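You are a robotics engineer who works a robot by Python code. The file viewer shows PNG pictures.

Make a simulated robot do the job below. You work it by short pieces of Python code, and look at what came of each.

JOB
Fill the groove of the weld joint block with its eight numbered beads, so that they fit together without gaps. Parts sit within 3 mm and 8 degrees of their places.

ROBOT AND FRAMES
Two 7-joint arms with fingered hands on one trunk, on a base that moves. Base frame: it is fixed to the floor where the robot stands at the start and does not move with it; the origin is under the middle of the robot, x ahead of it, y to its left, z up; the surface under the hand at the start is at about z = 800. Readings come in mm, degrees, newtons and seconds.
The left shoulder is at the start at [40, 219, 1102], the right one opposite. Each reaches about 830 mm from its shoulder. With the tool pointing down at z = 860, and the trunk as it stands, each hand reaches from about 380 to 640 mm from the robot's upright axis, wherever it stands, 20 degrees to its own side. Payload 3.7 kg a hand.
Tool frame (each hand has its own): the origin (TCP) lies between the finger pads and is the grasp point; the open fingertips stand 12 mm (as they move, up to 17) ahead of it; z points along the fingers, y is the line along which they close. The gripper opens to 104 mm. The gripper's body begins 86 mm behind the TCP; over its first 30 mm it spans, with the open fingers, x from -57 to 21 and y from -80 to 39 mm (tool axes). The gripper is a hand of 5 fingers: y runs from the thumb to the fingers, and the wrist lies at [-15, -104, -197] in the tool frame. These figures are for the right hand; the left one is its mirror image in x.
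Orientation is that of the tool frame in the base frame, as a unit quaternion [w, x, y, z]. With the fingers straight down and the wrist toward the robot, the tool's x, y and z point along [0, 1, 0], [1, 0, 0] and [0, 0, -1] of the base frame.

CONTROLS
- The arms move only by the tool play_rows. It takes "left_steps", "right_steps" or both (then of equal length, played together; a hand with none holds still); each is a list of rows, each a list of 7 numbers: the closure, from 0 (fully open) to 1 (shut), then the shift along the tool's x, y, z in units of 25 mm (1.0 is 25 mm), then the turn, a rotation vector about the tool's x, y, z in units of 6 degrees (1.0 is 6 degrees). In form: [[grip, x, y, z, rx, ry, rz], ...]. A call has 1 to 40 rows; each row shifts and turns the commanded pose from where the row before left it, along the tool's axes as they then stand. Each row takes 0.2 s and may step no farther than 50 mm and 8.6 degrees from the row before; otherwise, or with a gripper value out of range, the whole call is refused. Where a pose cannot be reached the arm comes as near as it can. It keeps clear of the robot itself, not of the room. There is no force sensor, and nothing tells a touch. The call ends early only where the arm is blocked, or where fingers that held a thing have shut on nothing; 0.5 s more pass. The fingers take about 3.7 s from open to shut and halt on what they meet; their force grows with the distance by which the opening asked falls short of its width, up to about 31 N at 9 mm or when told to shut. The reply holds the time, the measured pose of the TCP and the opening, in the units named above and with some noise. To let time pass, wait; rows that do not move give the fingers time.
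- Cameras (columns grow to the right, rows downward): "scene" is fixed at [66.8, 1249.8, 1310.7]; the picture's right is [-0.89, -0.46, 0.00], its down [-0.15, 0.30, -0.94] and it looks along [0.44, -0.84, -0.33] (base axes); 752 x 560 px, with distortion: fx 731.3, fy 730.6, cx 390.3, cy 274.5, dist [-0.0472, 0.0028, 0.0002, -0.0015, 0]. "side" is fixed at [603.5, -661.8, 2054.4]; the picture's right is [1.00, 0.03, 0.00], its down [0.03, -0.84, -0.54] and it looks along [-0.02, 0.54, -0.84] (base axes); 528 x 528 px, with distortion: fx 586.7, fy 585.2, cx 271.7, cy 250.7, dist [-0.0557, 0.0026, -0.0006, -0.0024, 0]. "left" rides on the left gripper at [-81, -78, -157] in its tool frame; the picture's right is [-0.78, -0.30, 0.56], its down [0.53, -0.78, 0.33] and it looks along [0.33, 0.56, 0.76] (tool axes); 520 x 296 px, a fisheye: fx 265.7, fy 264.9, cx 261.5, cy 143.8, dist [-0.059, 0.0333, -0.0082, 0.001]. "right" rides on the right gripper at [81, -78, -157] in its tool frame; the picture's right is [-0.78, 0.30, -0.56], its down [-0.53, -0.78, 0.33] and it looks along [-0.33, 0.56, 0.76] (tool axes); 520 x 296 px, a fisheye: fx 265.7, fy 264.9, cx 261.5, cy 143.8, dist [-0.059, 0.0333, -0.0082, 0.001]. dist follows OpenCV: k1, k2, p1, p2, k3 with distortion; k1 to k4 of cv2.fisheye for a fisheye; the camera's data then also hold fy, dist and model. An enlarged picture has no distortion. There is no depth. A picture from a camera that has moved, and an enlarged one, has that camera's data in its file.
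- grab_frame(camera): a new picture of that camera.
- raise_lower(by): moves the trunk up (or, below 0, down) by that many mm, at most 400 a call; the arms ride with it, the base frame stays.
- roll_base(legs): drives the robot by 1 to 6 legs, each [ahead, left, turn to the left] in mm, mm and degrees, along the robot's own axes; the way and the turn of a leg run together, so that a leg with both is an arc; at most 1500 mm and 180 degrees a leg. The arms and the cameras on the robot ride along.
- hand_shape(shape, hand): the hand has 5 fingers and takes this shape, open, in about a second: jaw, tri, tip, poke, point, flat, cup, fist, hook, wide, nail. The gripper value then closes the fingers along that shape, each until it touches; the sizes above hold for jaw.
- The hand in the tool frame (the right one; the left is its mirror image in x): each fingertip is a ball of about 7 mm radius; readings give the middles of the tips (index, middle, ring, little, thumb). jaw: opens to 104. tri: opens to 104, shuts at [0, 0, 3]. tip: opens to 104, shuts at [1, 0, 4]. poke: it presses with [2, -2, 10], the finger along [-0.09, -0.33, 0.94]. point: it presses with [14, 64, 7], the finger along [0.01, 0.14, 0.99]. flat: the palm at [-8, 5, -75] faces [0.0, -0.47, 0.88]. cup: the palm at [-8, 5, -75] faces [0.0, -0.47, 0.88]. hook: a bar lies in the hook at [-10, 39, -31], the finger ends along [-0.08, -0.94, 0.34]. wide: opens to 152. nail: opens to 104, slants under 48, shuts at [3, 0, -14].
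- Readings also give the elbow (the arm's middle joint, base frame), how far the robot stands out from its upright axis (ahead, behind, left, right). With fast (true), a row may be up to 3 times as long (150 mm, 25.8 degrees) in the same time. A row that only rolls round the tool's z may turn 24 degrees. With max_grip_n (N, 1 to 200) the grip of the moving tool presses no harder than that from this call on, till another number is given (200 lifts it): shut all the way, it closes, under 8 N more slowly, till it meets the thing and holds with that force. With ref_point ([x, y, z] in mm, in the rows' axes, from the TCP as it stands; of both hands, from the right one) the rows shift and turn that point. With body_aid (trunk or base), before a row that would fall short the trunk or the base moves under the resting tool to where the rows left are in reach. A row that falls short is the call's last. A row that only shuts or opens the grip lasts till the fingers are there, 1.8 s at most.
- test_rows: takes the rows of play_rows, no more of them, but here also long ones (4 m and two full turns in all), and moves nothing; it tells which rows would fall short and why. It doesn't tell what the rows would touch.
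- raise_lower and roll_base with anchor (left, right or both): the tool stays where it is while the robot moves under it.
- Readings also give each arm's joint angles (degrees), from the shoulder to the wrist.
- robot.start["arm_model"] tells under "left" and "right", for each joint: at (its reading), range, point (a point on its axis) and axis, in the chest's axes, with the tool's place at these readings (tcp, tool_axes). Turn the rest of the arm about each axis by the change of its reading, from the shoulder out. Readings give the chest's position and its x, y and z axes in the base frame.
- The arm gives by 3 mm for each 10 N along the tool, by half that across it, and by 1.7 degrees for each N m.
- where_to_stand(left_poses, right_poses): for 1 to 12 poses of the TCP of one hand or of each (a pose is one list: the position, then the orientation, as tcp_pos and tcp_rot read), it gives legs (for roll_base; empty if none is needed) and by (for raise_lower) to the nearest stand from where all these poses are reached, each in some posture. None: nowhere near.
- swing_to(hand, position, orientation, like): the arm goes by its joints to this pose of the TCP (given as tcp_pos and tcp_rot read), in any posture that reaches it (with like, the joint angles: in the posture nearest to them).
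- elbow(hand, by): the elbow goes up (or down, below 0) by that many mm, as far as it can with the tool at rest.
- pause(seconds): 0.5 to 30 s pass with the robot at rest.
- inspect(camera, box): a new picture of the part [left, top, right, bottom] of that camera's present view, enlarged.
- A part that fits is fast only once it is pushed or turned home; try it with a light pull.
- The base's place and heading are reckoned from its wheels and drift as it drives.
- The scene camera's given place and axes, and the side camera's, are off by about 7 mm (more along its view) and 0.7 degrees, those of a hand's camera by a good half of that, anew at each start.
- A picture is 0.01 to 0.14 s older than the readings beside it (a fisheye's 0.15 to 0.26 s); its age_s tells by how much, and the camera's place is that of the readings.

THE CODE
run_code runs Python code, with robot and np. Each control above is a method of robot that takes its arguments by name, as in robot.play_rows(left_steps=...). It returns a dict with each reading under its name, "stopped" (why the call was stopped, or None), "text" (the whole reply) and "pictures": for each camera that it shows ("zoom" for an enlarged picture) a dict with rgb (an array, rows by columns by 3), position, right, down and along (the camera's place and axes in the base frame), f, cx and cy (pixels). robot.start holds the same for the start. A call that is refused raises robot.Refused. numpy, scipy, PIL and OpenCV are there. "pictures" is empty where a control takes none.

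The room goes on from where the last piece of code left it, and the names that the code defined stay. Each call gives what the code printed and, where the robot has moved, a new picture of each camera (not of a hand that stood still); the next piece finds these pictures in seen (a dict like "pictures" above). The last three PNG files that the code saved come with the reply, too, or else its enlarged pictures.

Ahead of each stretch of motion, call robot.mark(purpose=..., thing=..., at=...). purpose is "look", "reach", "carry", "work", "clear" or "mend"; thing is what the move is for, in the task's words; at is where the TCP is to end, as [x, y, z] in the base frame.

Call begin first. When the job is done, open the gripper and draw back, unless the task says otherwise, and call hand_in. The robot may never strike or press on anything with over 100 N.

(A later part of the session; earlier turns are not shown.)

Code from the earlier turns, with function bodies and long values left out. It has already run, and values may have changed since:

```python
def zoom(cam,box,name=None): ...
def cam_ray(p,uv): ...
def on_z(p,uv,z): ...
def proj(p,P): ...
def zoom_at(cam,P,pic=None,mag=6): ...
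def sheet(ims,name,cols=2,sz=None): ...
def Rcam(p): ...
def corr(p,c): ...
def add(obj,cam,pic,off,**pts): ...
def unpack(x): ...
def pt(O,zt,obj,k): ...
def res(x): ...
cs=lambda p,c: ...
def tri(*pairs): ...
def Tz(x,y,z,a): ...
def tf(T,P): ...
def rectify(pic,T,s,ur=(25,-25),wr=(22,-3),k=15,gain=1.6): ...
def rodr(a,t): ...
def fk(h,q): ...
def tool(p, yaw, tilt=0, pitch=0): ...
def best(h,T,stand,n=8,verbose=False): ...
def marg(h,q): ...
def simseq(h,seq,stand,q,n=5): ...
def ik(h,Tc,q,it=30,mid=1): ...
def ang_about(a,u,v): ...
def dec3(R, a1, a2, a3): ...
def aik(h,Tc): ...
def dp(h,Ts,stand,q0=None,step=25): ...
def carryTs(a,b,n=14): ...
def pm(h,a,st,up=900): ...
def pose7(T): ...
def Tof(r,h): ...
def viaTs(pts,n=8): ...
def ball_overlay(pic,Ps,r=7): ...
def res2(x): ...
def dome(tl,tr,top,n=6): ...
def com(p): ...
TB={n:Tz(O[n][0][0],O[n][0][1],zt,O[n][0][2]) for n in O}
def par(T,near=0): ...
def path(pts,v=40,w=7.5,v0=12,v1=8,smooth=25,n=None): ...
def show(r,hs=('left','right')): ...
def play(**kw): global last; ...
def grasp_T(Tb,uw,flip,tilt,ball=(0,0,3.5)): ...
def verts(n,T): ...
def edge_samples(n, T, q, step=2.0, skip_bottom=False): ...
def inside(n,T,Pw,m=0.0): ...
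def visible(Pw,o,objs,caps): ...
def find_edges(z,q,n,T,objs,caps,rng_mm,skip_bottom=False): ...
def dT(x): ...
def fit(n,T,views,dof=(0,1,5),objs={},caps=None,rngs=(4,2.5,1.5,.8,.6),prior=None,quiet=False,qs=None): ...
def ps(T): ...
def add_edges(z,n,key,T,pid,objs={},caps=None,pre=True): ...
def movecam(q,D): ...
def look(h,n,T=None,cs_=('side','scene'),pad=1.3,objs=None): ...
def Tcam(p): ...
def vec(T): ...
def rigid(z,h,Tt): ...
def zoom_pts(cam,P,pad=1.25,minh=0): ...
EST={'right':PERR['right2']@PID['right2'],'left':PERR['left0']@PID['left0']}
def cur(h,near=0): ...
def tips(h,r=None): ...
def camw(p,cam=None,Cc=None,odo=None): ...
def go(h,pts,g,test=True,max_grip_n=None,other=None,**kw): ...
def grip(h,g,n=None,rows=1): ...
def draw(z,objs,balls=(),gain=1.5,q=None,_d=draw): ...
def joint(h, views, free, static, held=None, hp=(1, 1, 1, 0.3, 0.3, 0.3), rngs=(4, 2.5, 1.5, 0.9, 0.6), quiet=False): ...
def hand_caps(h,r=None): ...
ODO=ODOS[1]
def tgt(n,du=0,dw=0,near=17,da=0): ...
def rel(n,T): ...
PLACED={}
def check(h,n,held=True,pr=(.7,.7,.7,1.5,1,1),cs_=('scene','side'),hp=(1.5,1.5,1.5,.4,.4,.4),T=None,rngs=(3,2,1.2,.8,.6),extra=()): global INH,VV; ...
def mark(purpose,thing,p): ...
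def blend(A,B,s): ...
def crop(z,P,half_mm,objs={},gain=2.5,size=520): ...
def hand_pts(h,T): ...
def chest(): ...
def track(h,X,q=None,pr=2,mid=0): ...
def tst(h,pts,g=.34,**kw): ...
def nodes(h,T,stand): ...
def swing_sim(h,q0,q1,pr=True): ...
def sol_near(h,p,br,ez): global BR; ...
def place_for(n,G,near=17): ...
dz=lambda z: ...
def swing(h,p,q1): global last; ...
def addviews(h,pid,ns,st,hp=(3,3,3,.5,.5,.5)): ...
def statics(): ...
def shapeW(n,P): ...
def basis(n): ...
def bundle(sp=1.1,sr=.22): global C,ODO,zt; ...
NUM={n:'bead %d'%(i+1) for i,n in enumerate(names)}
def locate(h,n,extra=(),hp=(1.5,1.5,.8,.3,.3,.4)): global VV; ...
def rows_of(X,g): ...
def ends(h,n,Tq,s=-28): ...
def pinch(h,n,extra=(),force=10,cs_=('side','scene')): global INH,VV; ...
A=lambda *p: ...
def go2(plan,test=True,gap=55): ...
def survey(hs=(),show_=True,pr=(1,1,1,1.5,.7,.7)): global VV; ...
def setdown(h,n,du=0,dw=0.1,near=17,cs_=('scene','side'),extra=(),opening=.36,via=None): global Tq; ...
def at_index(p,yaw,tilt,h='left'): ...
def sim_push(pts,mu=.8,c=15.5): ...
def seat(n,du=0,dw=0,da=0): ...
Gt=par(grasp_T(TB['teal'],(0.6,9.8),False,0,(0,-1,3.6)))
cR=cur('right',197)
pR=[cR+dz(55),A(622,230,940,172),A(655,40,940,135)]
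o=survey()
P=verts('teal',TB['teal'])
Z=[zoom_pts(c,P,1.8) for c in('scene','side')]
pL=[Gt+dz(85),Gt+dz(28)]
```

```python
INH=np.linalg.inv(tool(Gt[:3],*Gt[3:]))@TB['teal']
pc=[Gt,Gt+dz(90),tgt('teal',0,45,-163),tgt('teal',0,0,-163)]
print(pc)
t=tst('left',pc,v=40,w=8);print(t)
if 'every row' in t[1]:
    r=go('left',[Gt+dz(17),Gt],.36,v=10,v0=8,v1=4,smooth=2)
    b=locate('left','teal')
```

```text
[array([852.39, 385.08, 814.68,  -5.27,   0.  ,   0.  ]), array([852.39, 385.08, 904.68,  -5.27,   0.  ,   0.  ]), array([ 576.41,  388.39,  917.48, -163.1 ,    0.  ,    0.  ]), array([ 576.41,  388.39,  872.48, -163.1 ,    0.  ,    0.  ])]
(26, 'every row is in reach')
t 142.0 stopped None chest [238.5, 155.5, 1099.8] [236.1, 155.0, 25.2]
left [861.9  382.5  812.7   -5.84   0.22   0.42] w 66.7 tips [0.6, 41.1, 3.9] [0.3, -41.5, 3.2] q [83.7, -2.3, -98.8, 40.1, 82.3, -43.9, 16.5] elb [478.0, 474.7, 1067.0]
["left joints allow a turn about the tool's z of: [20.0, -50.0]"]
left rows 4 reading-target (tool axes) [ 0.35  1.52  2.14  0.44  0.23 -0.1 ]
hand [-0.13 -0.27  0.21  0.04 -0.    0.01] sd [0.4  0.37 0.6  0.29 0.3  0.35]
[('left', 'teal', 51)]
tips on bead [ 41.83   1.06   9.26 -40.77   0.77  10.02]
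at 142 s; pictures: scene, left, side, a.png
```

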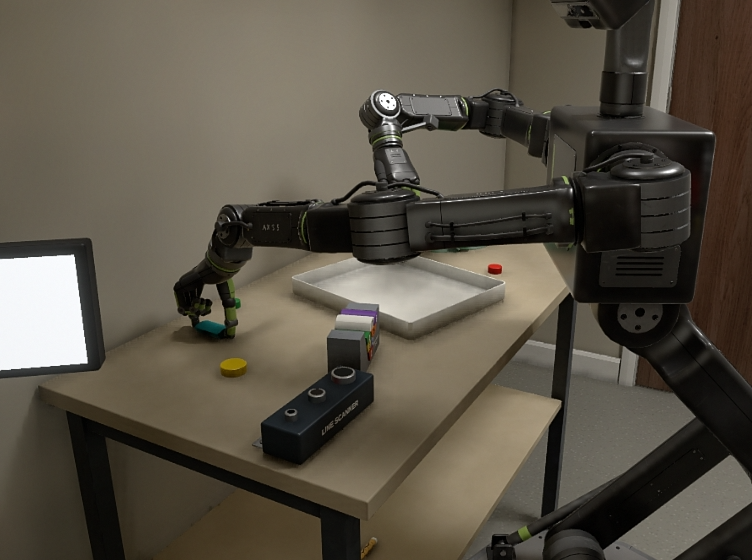

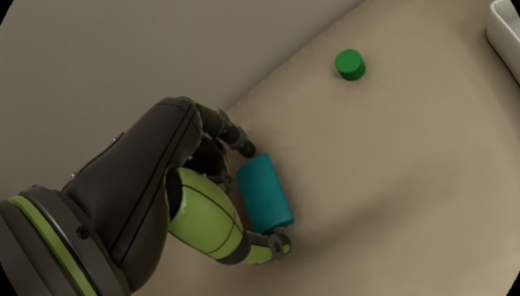

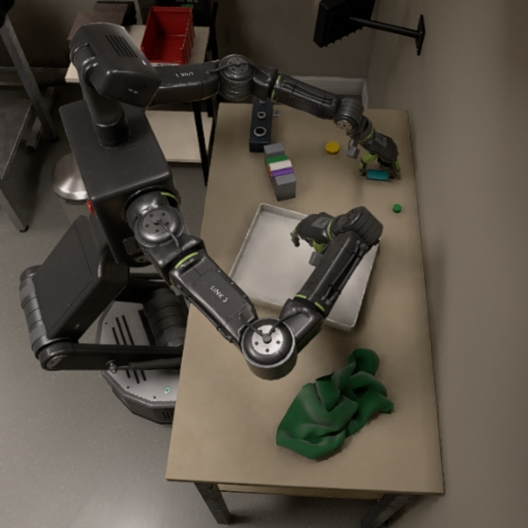

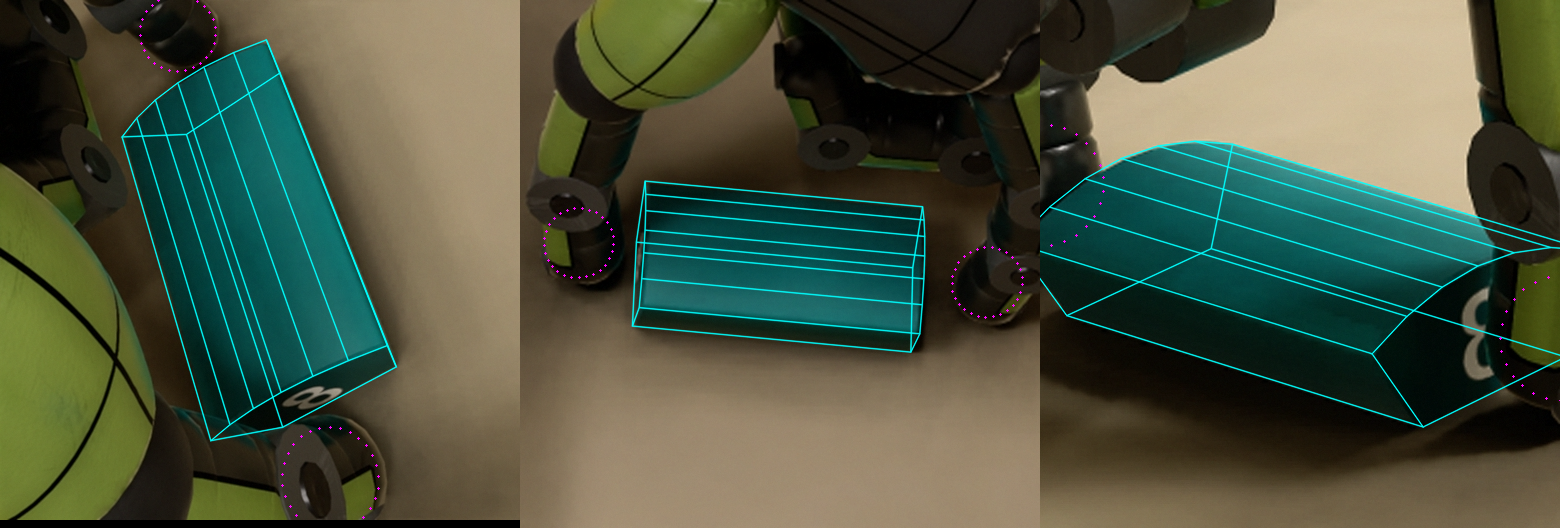

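```python
ok=pinch('left','teal');print(ok)
if ok:
    c=cur('left',-5)
    mark('carry',NUM['teal'],tgt('teal',0,0,-163))
    r=go('left',[c+dz(95),tgt('teal',-.5,48,-163),tgt('teal',-.5,17,-163)],1,v=40,w=8,v0=6,v1=5,smooth=12)
    if r is not None:
        Tq=check('left','teal',hp=(2.5,2.5,2,.4,.4,.4),rngs=(5,4,3,2,1.2,.8,.6))
```

```text
t 143.5 stopped None chest [238.5, 155.5, 1099.7] [236.1, 155.0, 25.1]
left [861.9  382.4  812.8   -5.84   0.22   0.42] w 50.0 tips [1.0, 31.4, 3.6] [0.0, -34.5, 3.1] q [83.7, -2.3, -98.8, 40.1, 82.3, -43.9, 16.6] elb [478.0, 474.7, 1067.0]
["left joints allow a turn about the tool's z of: [20.0, -50.0]"]
hand [-0.12 -0.    0.1   0.01 -0.    0.01] sd [0.28 0.3  0.38 0.2  0.2  0.2 ]
teal [ 1.03  0.06 -0.09 -0.05 -0.2   0.19] sd [0.18 0.1  0.09 0.36 0.27 0.32]
[('left', 'teal', 35), ('side', 'teal', 118), ('scene', 'teal', 112)]
tips on bead [ 31.1    1.17   9.44 -34.8    0.4   10.23]
True
t 149.6 stopped None chest [237.5, 155.1, 1102.4] [236.1, 155.0, 25.2]
left [ 586.9   388.7   889.1  -163.74    0.09    0.07] w 49.8 tips [1.0, 31.4, 3.6] [1.6, -33.9, 3.3] q [95.2, 13.3, -101.2, 74.2, 126.5, -105.0, -127.5] elb [435.6, 553.4, 1127.9]
["left joints allow a turn about the tool's z of: [60.0, -120.0]"]
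left rows 27 reading-target (tool axes) [ 0.67 -1.06  0.21 -0.2   0.03 -0.23]
hand [ 0.93 -2.   -1.12  0.03 -0.11  0.18] sd [0.14 0.21 0.28 0.18 0.14 0.12]
teal [ 0.06  0.41 -0.4   1.31  0.15  0.12] sd [0.2  0.15 0.27 0.45 0.42 0.25]
[('left', 'block', 116), ('left', 'red', 26), ('left', 'yellow', 27), ('left', 'green', 69), ('left', 'white', 12), ('left', 'teal', 80), ('left', 'block', 65), ('left', 'red', 26), ('left', 'yellow', 22), ('left', 'green', 68), ('left', 'white', 11), ('left', 'teal', 80), ('scene', 'block', 196), ('scene', 'red', 43), ('scene', 'blue', 24), ('scene', 'yellow', 38), ('scene', 'green', 51), ('scene', 'orange', 37), ('scene', 'purple', 54), ('scene', 'white', 64), ('scene', 'teal', 97), ('side', 'block', 172), ('side', 'red', 31), ('side', 'blue', 38), ('side', 'yellow', 21), ('side', 'green', 45), ('side', 'orange', 42), ('side', 'purple', 112), ('side', 'white', 74), ('side', 'teal', 92)]
tips on bead [ 31.03   0.74   9.91 -34.26   1.72  10.31]
REL (a,u,w, roll,pitch,yaw) [ 2.2  -2.   17.68 -1.21 -0.13 -0.  ]
at 150 s; pictures: scene, left, side, c.png, a.png
```

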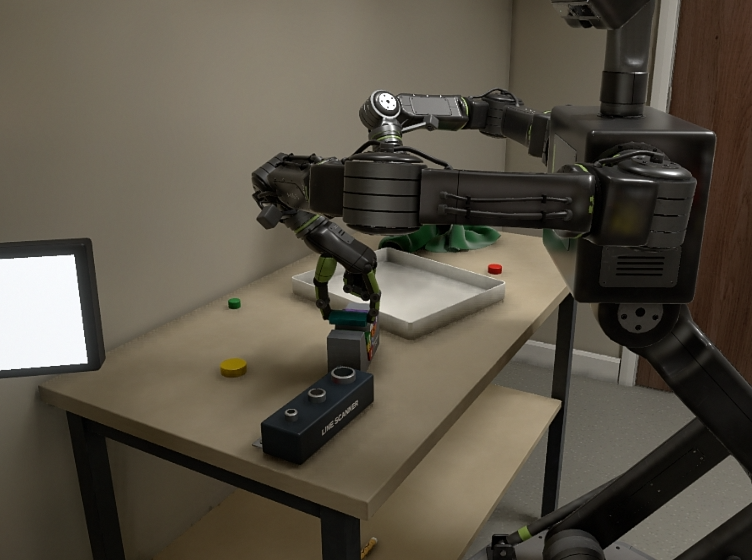

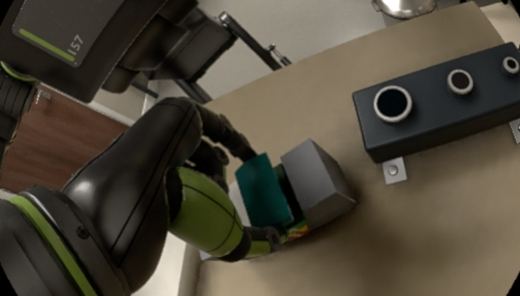

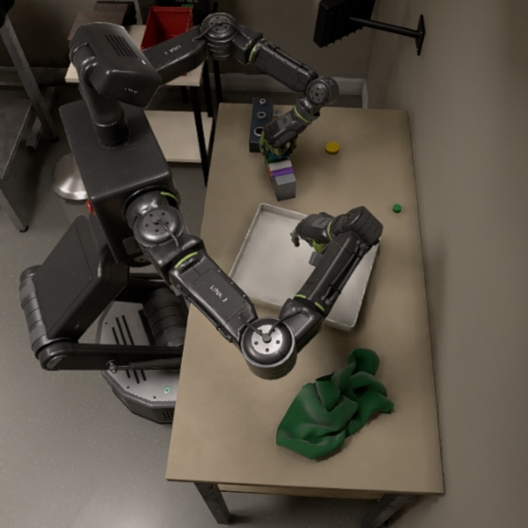

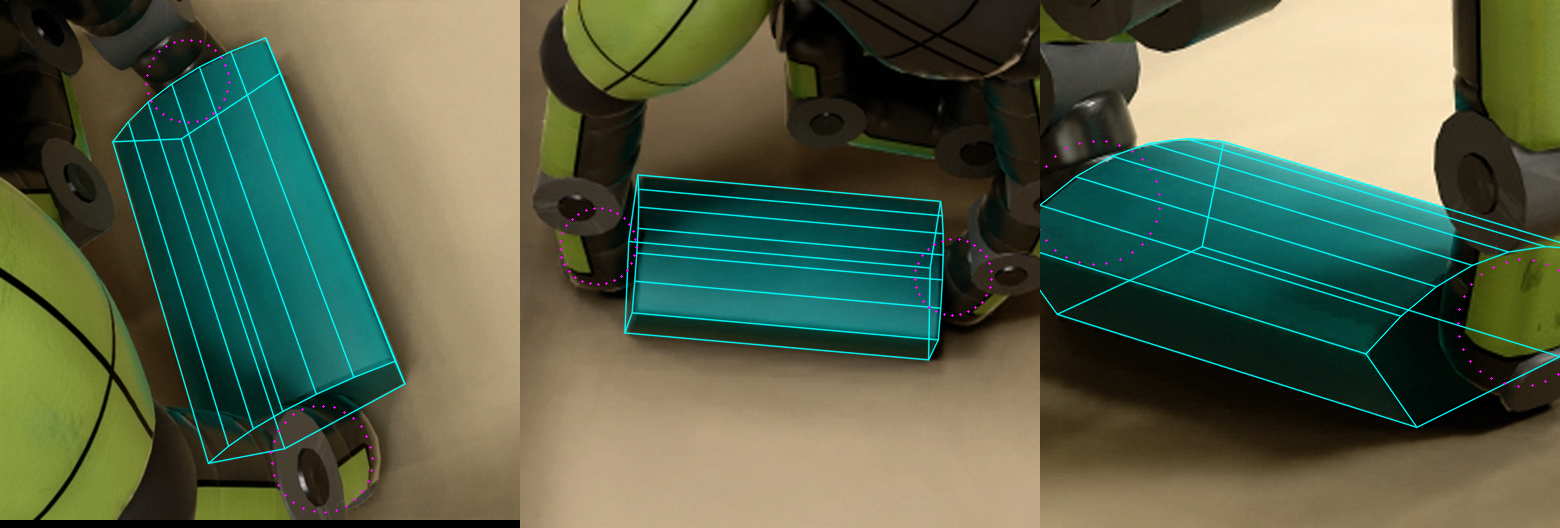

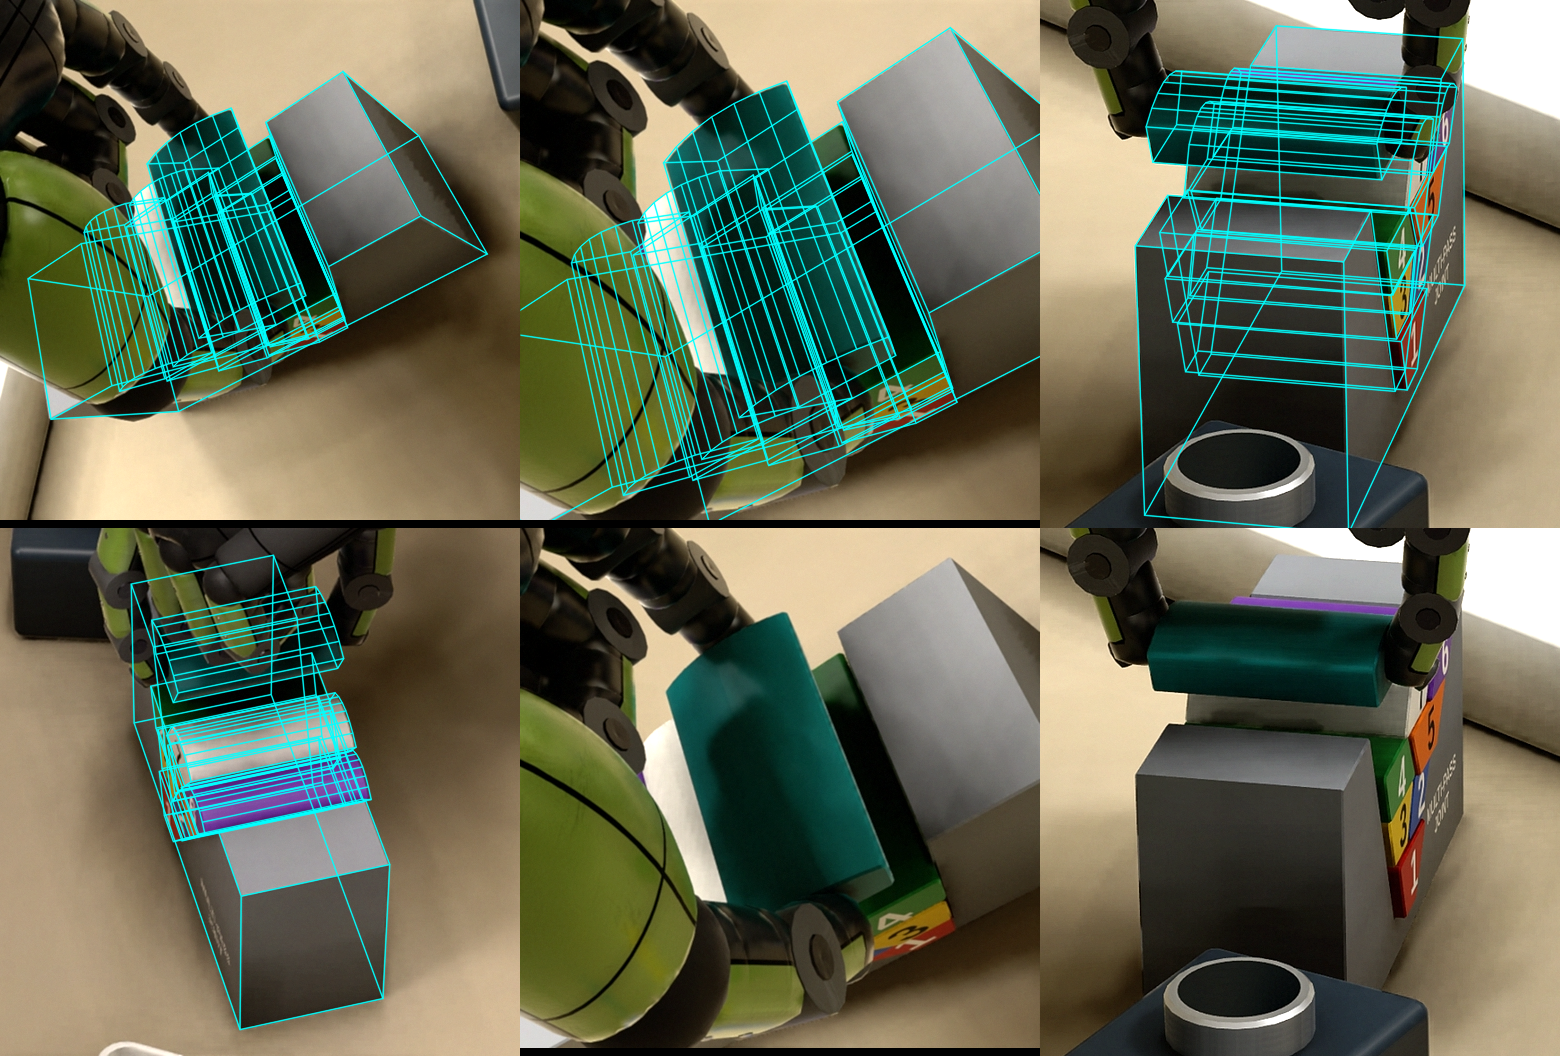

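```python
setdown('left','teal',du=0.3,dw=0,near=-163,via=(0,8))
```

```text
t 151.0 stopped None chest [237.5, 155.2, 1102.4] [236.1, 155.0, 25.2]
left [ 585.5   389.4   870.   -163.9    -0.87    0.21] w 49.8 tips [1.0, 31.4, 3.6] [1.6, -33.9, 3.3] q [93.6, 13.1, -101.9, 74.5, 124.8, -104.0, -127.3] elb [439.1, 549.2, 1116.4]
["left joints allow a turn about the tool's z of: [60.0, -120.0]"]
left rows 5 reading-target (tool axes) [ 0.74  0.17  2.7   0.09  0.37 -0.2 ]
hand [ 0.32 -0.2  -0.28  0.06  0.25  0.12] sd [0.14 0.2  0.32 0.2  0.17 0.12]
teal [ 0.02  0.16  0.23 -0.16  0.31  0.19] sd [0.22 0.16 0.31 0.45 0.51 0.3 ]
[('left', 'block', 110), ('left', 'red', 6), ('left', 'green', 49), ('left', 'teal', 76), ('left', 'block', 73), ('left', 'green', 49), ('left', 'teal', 77), ('scene', 'block', 181), ('scene', 'red', 42), ('scene', 'blue', 24), ('scene', 'yellow', 37), ('scene', 'green', 41), ('scene', 'orange', 11), ('scene', 'purple', 26), ('scene', 'white', 33), ('scene', 'teal', 59), ('side', 'block', 163), ('side', 'red', 31), ('side', 'blue', 38), ('side', 'yellow', 21), ('side', 'green', 17), ('side', 'orange', 42), ('side', 'purple', 112), ('side', 'white', 74), ('side', 'teal', 56)]
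tips on bead [ 31.     0.47   9.85 -34.29   1.66   9.89]
REL (a,u,w, roll,pitch,yaw) [ 0.18 -0.22  0.51 -0.09 -0.37  0.06]
t 152.3 stopped None chest [237.6, 155.2, 1102.4] [236.1, 155.0, 25.1]
left [ 585.6   389.4   870.1  -163.9    -0.87    0.21] w 68.5 tips [0.3, 40.8, 4.3] [1.5, -41.9, 2.7] q [93.6, 13.1, -101.9, 74.5, 124.8, -104.0, -127.3] elb [439.1, 549.2, 1116.4]
["left joints allow a turn about the tool's z of: [60.0, -120.0]"]
hand [ 0.05  0.17 -0.16  0.    0.09  0.15] sd [0.15 0.22 0.36 0.2  0.17 0.15]
teal [-0.26 -0.02 -0.03  0.02 -0.18 -0.15] sd [0.11 0.13 0.19 0.49 0.46 0.31]
[('left', 'block', 92), ('left', 'yellow', 7), ('left', 'green', 56), ('left', 'teal', 95), ('left', 'block', 64), ('left', 'green', 58), ('left', 'teal', 97), ('scene', 'block', 164), ('scene', 'red', 41), ('scene', 'blue', 24), ('scene', 'yellow', 39), ('scene', 'green', 48), ('scene', 'orange', 13), ('scene', 'purple', 27), ('scene', 'white', 50), ('scene', 'teal', 82), ('side', 'block', 164), ('side', 'red', 32), ('side', 'blue', 38), ('side', 'yellow', 21), ('side', 'green', 36), ('side', 'orange', 42), ('side', 'purple', 112), ('side', 'white', 69), ('side', 'teal', 69)]
REL (a,u,w, roll,pitch,yaw) [ 0.44 -0.2   0.48 -0.11 -0.19 -0.09]
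at 152 s; pictures: scene, left, side, a.png, b.png
```

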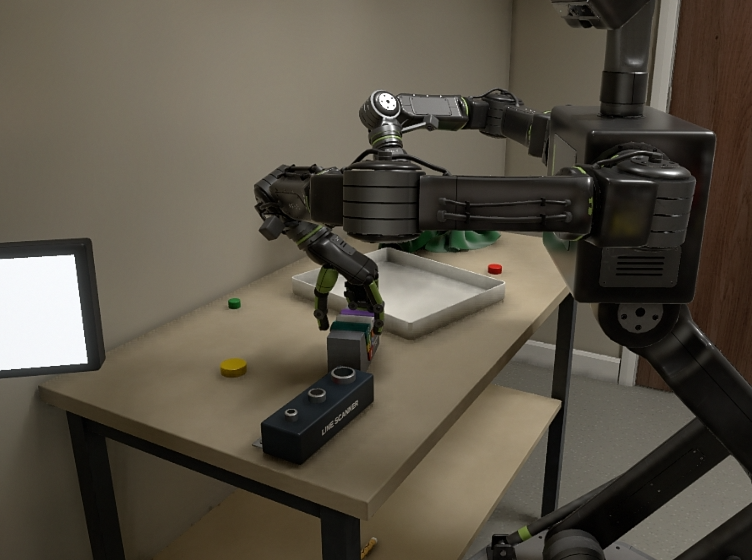

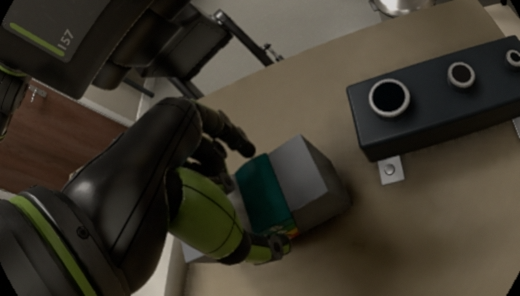

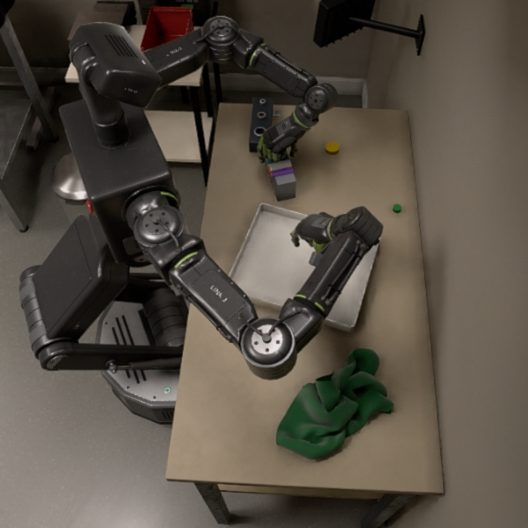

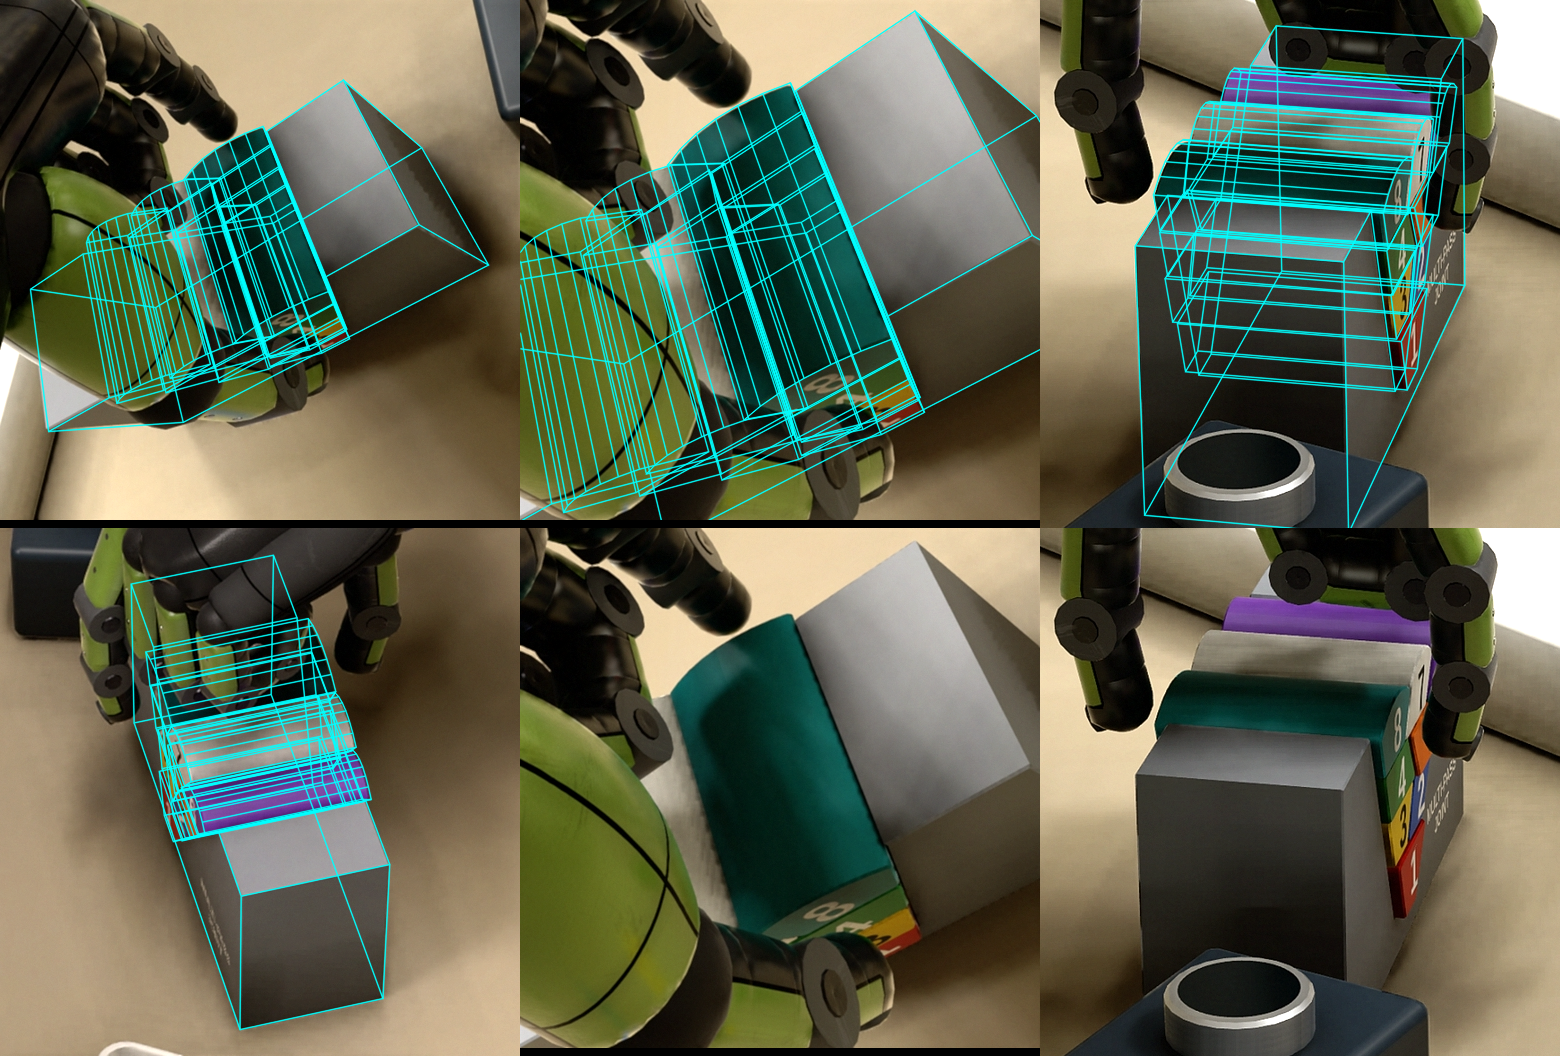

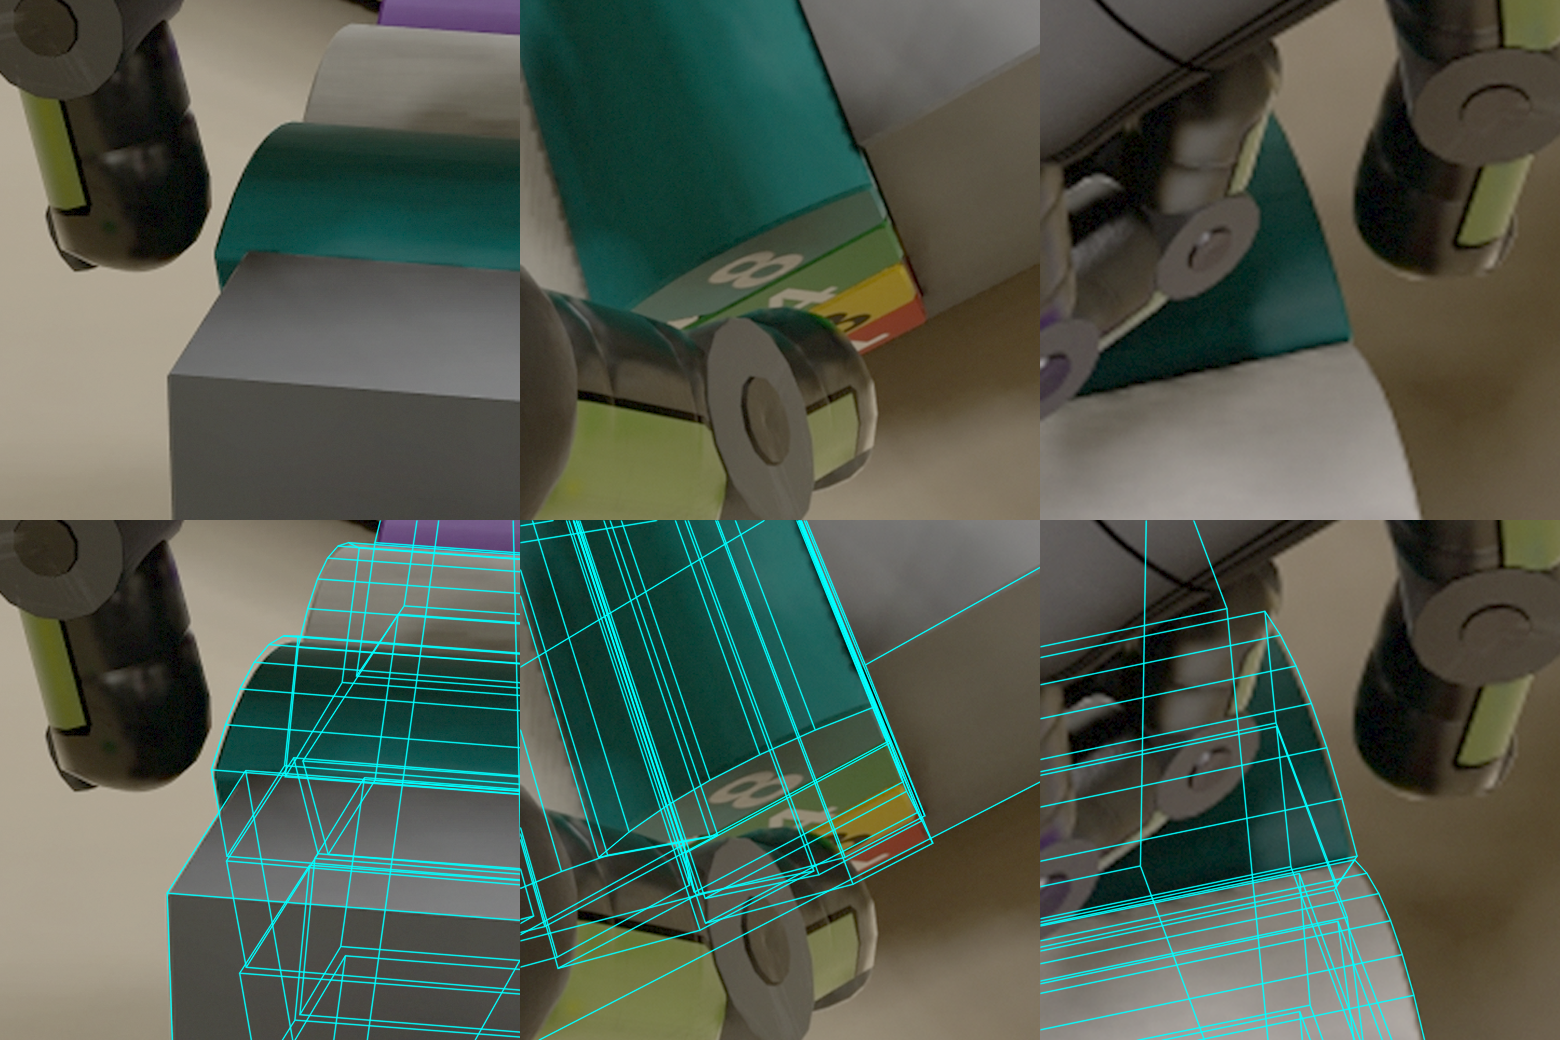

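```python
c=cur('left',-163)
pL=[c+dz(58),A(690,490,955,-115)]
mark('clear',NUM['teal'],pL[-1])
gfun=lambda X:np.interp(X[1:,2],[c[2]+25,c[2]+75],[.36,0.])
X=path([c]+pL,v=35,w=8,v0=6,v1=6,smooth=10);print(np.array(rows_of(X,gfun(X))))
print(X)
```

```text
[[ 0.36 -0.01 -0.   -0.36 -0.   -0.   -0.  ]
 [ 0.36 -0.01 -0.   -0.63 -0.    0.   -0.  ]
 [ 0.2  -0.02 -0.02 -0.9  -0.    0.   -0.03]
 [ 0.1  -0.31 -0.63 -0.54 -0.02  0.02 -0.93]
 [ 0.08 -0.31 -0.86 -0.14 -0.02  0.02 -1.23]
 [ 0.05 -0.2  -0.89 -0.14 -0.02  0.02 -1.23]
 [ 0.02 -0.08 -0.91 -0.14 -0.01  0.02 -1.22]
 [ 0.    0.03 -0.8  -0.13 -0.01  0.02 -1.08]
 [ 0.    0.1  -0.65 -0.1  -0.01  0.02 -0.89]
 [ 0.    0.13 -0.5  -0.08 -0.    0.01 -0.7 ]
 [ 0.    0.12 -0.35 -0.06 -0.    0.01 -0.5 ]
 [ 0.    0.08 -0.21 -0.04 -0.    0.01 -0.31]
 [ 0.    0.    0.    0.    0.    0.    0.  ]
 [ 0.    0.    0.    0.    0.    0.    0.  ]]
[[ 577.59  389.29  873.1  -163.7    -0.92    0.16]
 [ 577.59  389.29  882.02 -163.7    -0.92    0.16]
 [ 577.59  389.29  897.73 -163.7    -0.92    0.16]
 [ 578.02  389.67  920.2  -163.51   -0.92    0.16]
 [ 590.93  401.23  933.91 -157.92   -0.81    0.14]
 [ 607.93  416.47  937.55 -150.56   -0.67    0.11]
 [ 624.94  431.71  941.16 -143.19   -0.53    0.09]
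 [ 641.86  446.87  944.76 -135.86   -0.39    0.07]
 [ 656.86  460.31  947.95 -129.36   -0.27    0.05]
 [ 669.17  471.34  950.57 -124.02   -0.17    0.03]
 [ 678.8   479.96  952.62 -119.85   -0.09    0.02]
 [ 685.74  486.18  954.09 -116.84   -0.03    0.01]
 [ 690.    490.    955.   -115.      0.      0.  ]]
at 152 s; pictures: none, as the robot has not moved
```

```python
L=rows_of(X,gfun(X));R=[[l[0],0,0,0,0,0,0] for l in L]
t=robot.test_rows(left_steps=L,right_steps=R)['text'];print(t.split('\n')[0])
if 'every row is in reach' in t and 'short' not in t:
    r=play(left_steps=L,right_steps=R)
    EST['left']=ODO@Tof(r,'left')
    o=survey(hs=('left',))
```

```text
every row is in reach
t 155.5 stopped None chest [237.9, 155.3, 1102.3] [236.1, 155.0, 25.2]
left [ 695.8   490.5   952.3  -115.88   -0.16    0.2 ] w 101.7 tips [0.2, 57.1, 1.7] [0.4, -60.1, 1.7] q [95.7, 0.2, -99.1, 12.2, 130.8, -115.4, -121.3] elb [471.8, 488.0, 1130.5]
right [663.1   39.7  940.6  135.18   0.53  -0.22] w 99.4 tips [0.3, 59.1, 1.6] [0.4, -60.2, 2.1] q [94.9, 76.6, -88.7, 110.0, 129.3, -86.3, -75.8] elb [580.6, -263.7, 1110.1]
["left joints allow a turn about the tool's z of: [0.0, -110.0]", "right joints allow a turn about the tool's z of: [90.0, -130.0]"]
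bead 1 [ 0.19  0.61  0.5  -0.21  0.09  0.3 ]
bead 2 [ 0.92  0.27 -0.29  0.04 -0.16 -0.07]
bead 3 [ 1.32  0.37 -0.24  0.9   0.18  0.2 ]
bead 4 [ 0.83  0.13 -0.06  0.26 -0.49  0.15]
bead 5 [-0.33  0.37 -0.33  0.78 -0.2   0.13]
bead 6 [-0.92  0.6   0.04  2.77 -0.14  0.15]
bead 7 [ 0.4   0.67 -0.22 -0.94  0.02  0.06]
bead 8 [0.51 0.08 0.09 0.22 0.01 0.  ]
at 155 s; pictures: scene, right, left, side, b.png
```

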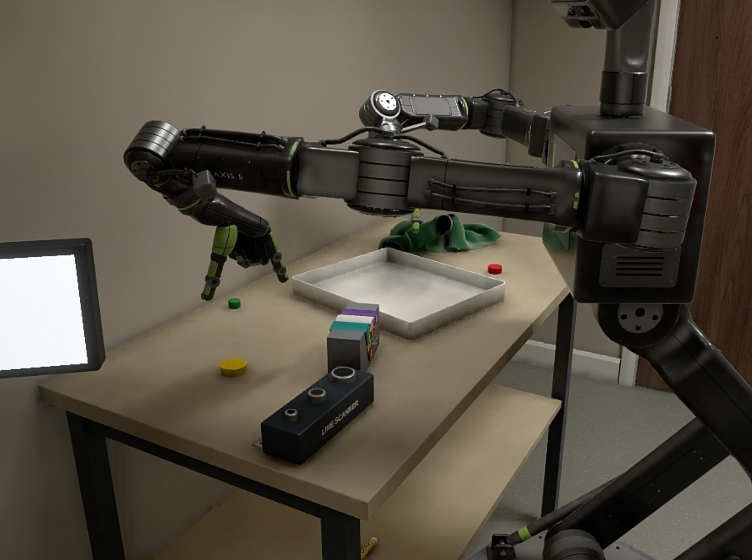

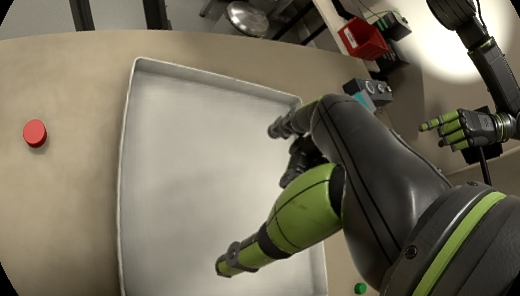

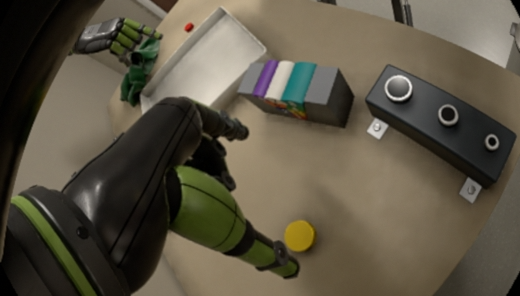

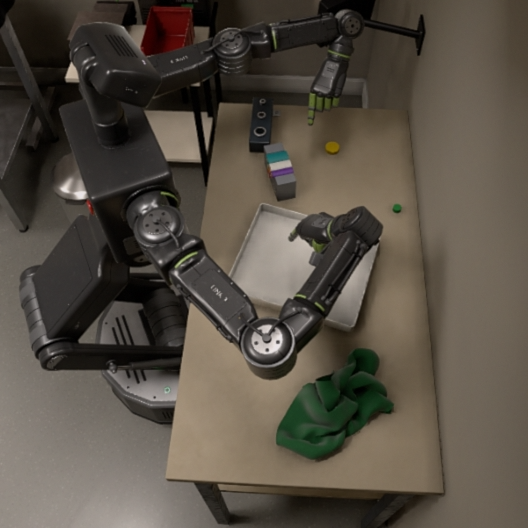

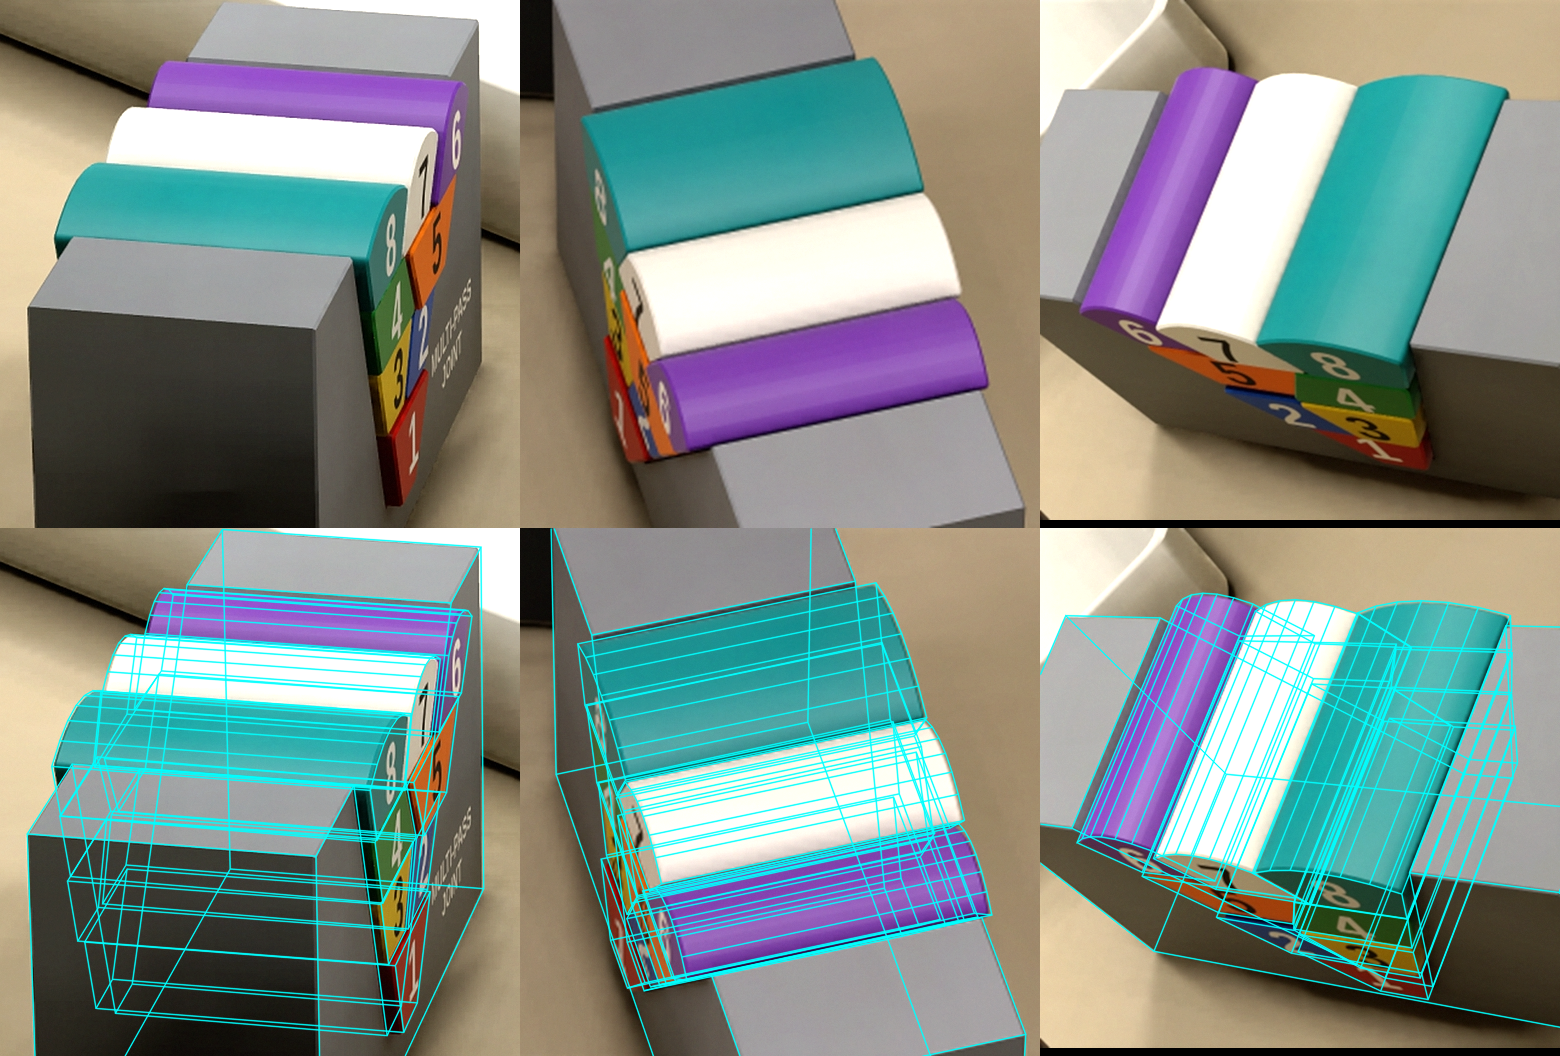

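```python
z=robot.inspect(camera='left',box=[246,84,320,126])['pictures']['zoom']
from PIL import Image
im=(np.clip((z['rgb']/255.)**.6,0,1)*255).astype('uint8')
Image.fromarray(im).resize((im.shape[1]*2,im.shape[0]*2),Image.LANCZOS).save('a.png')
```

```text
at 155 s; pictures: a.png
```

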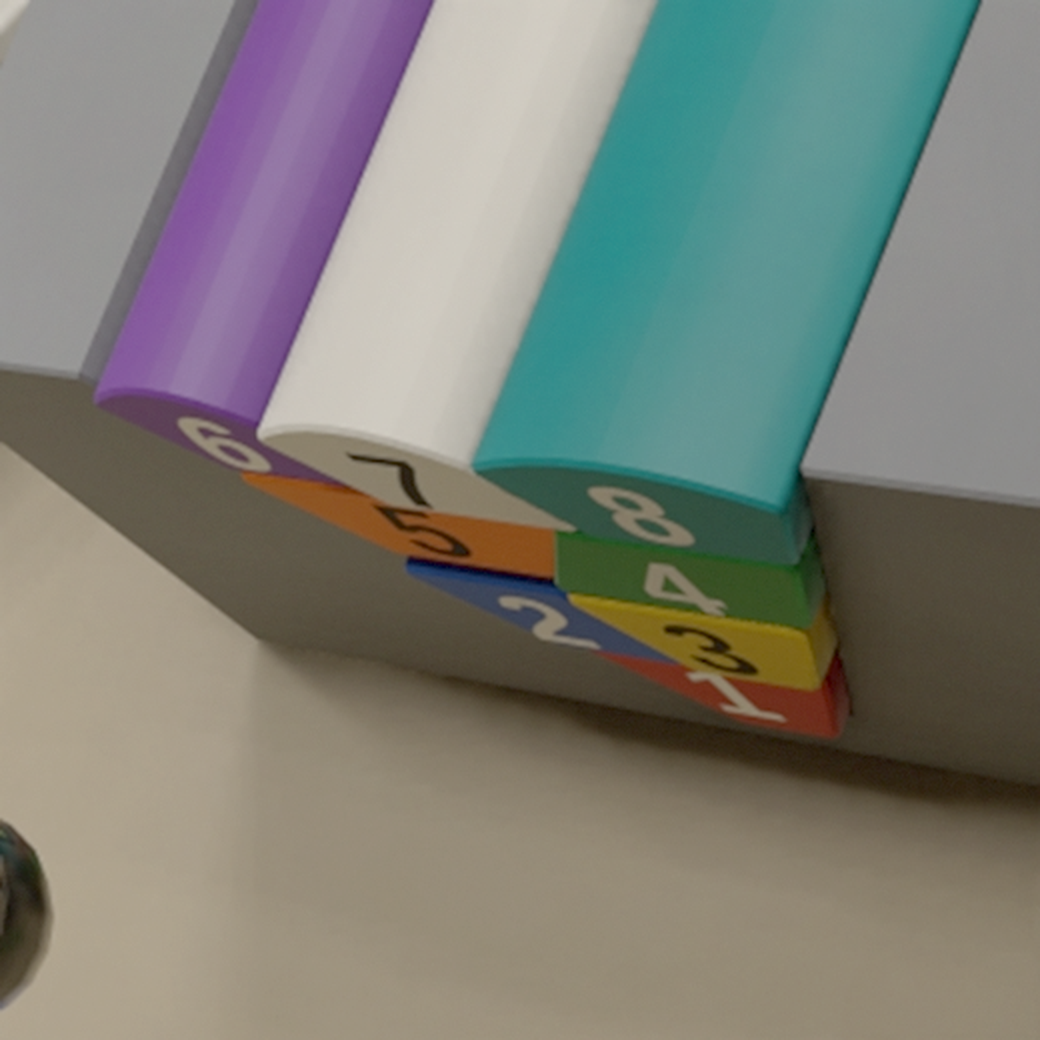

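Request:
hand_in()

```text
Handed in.
```

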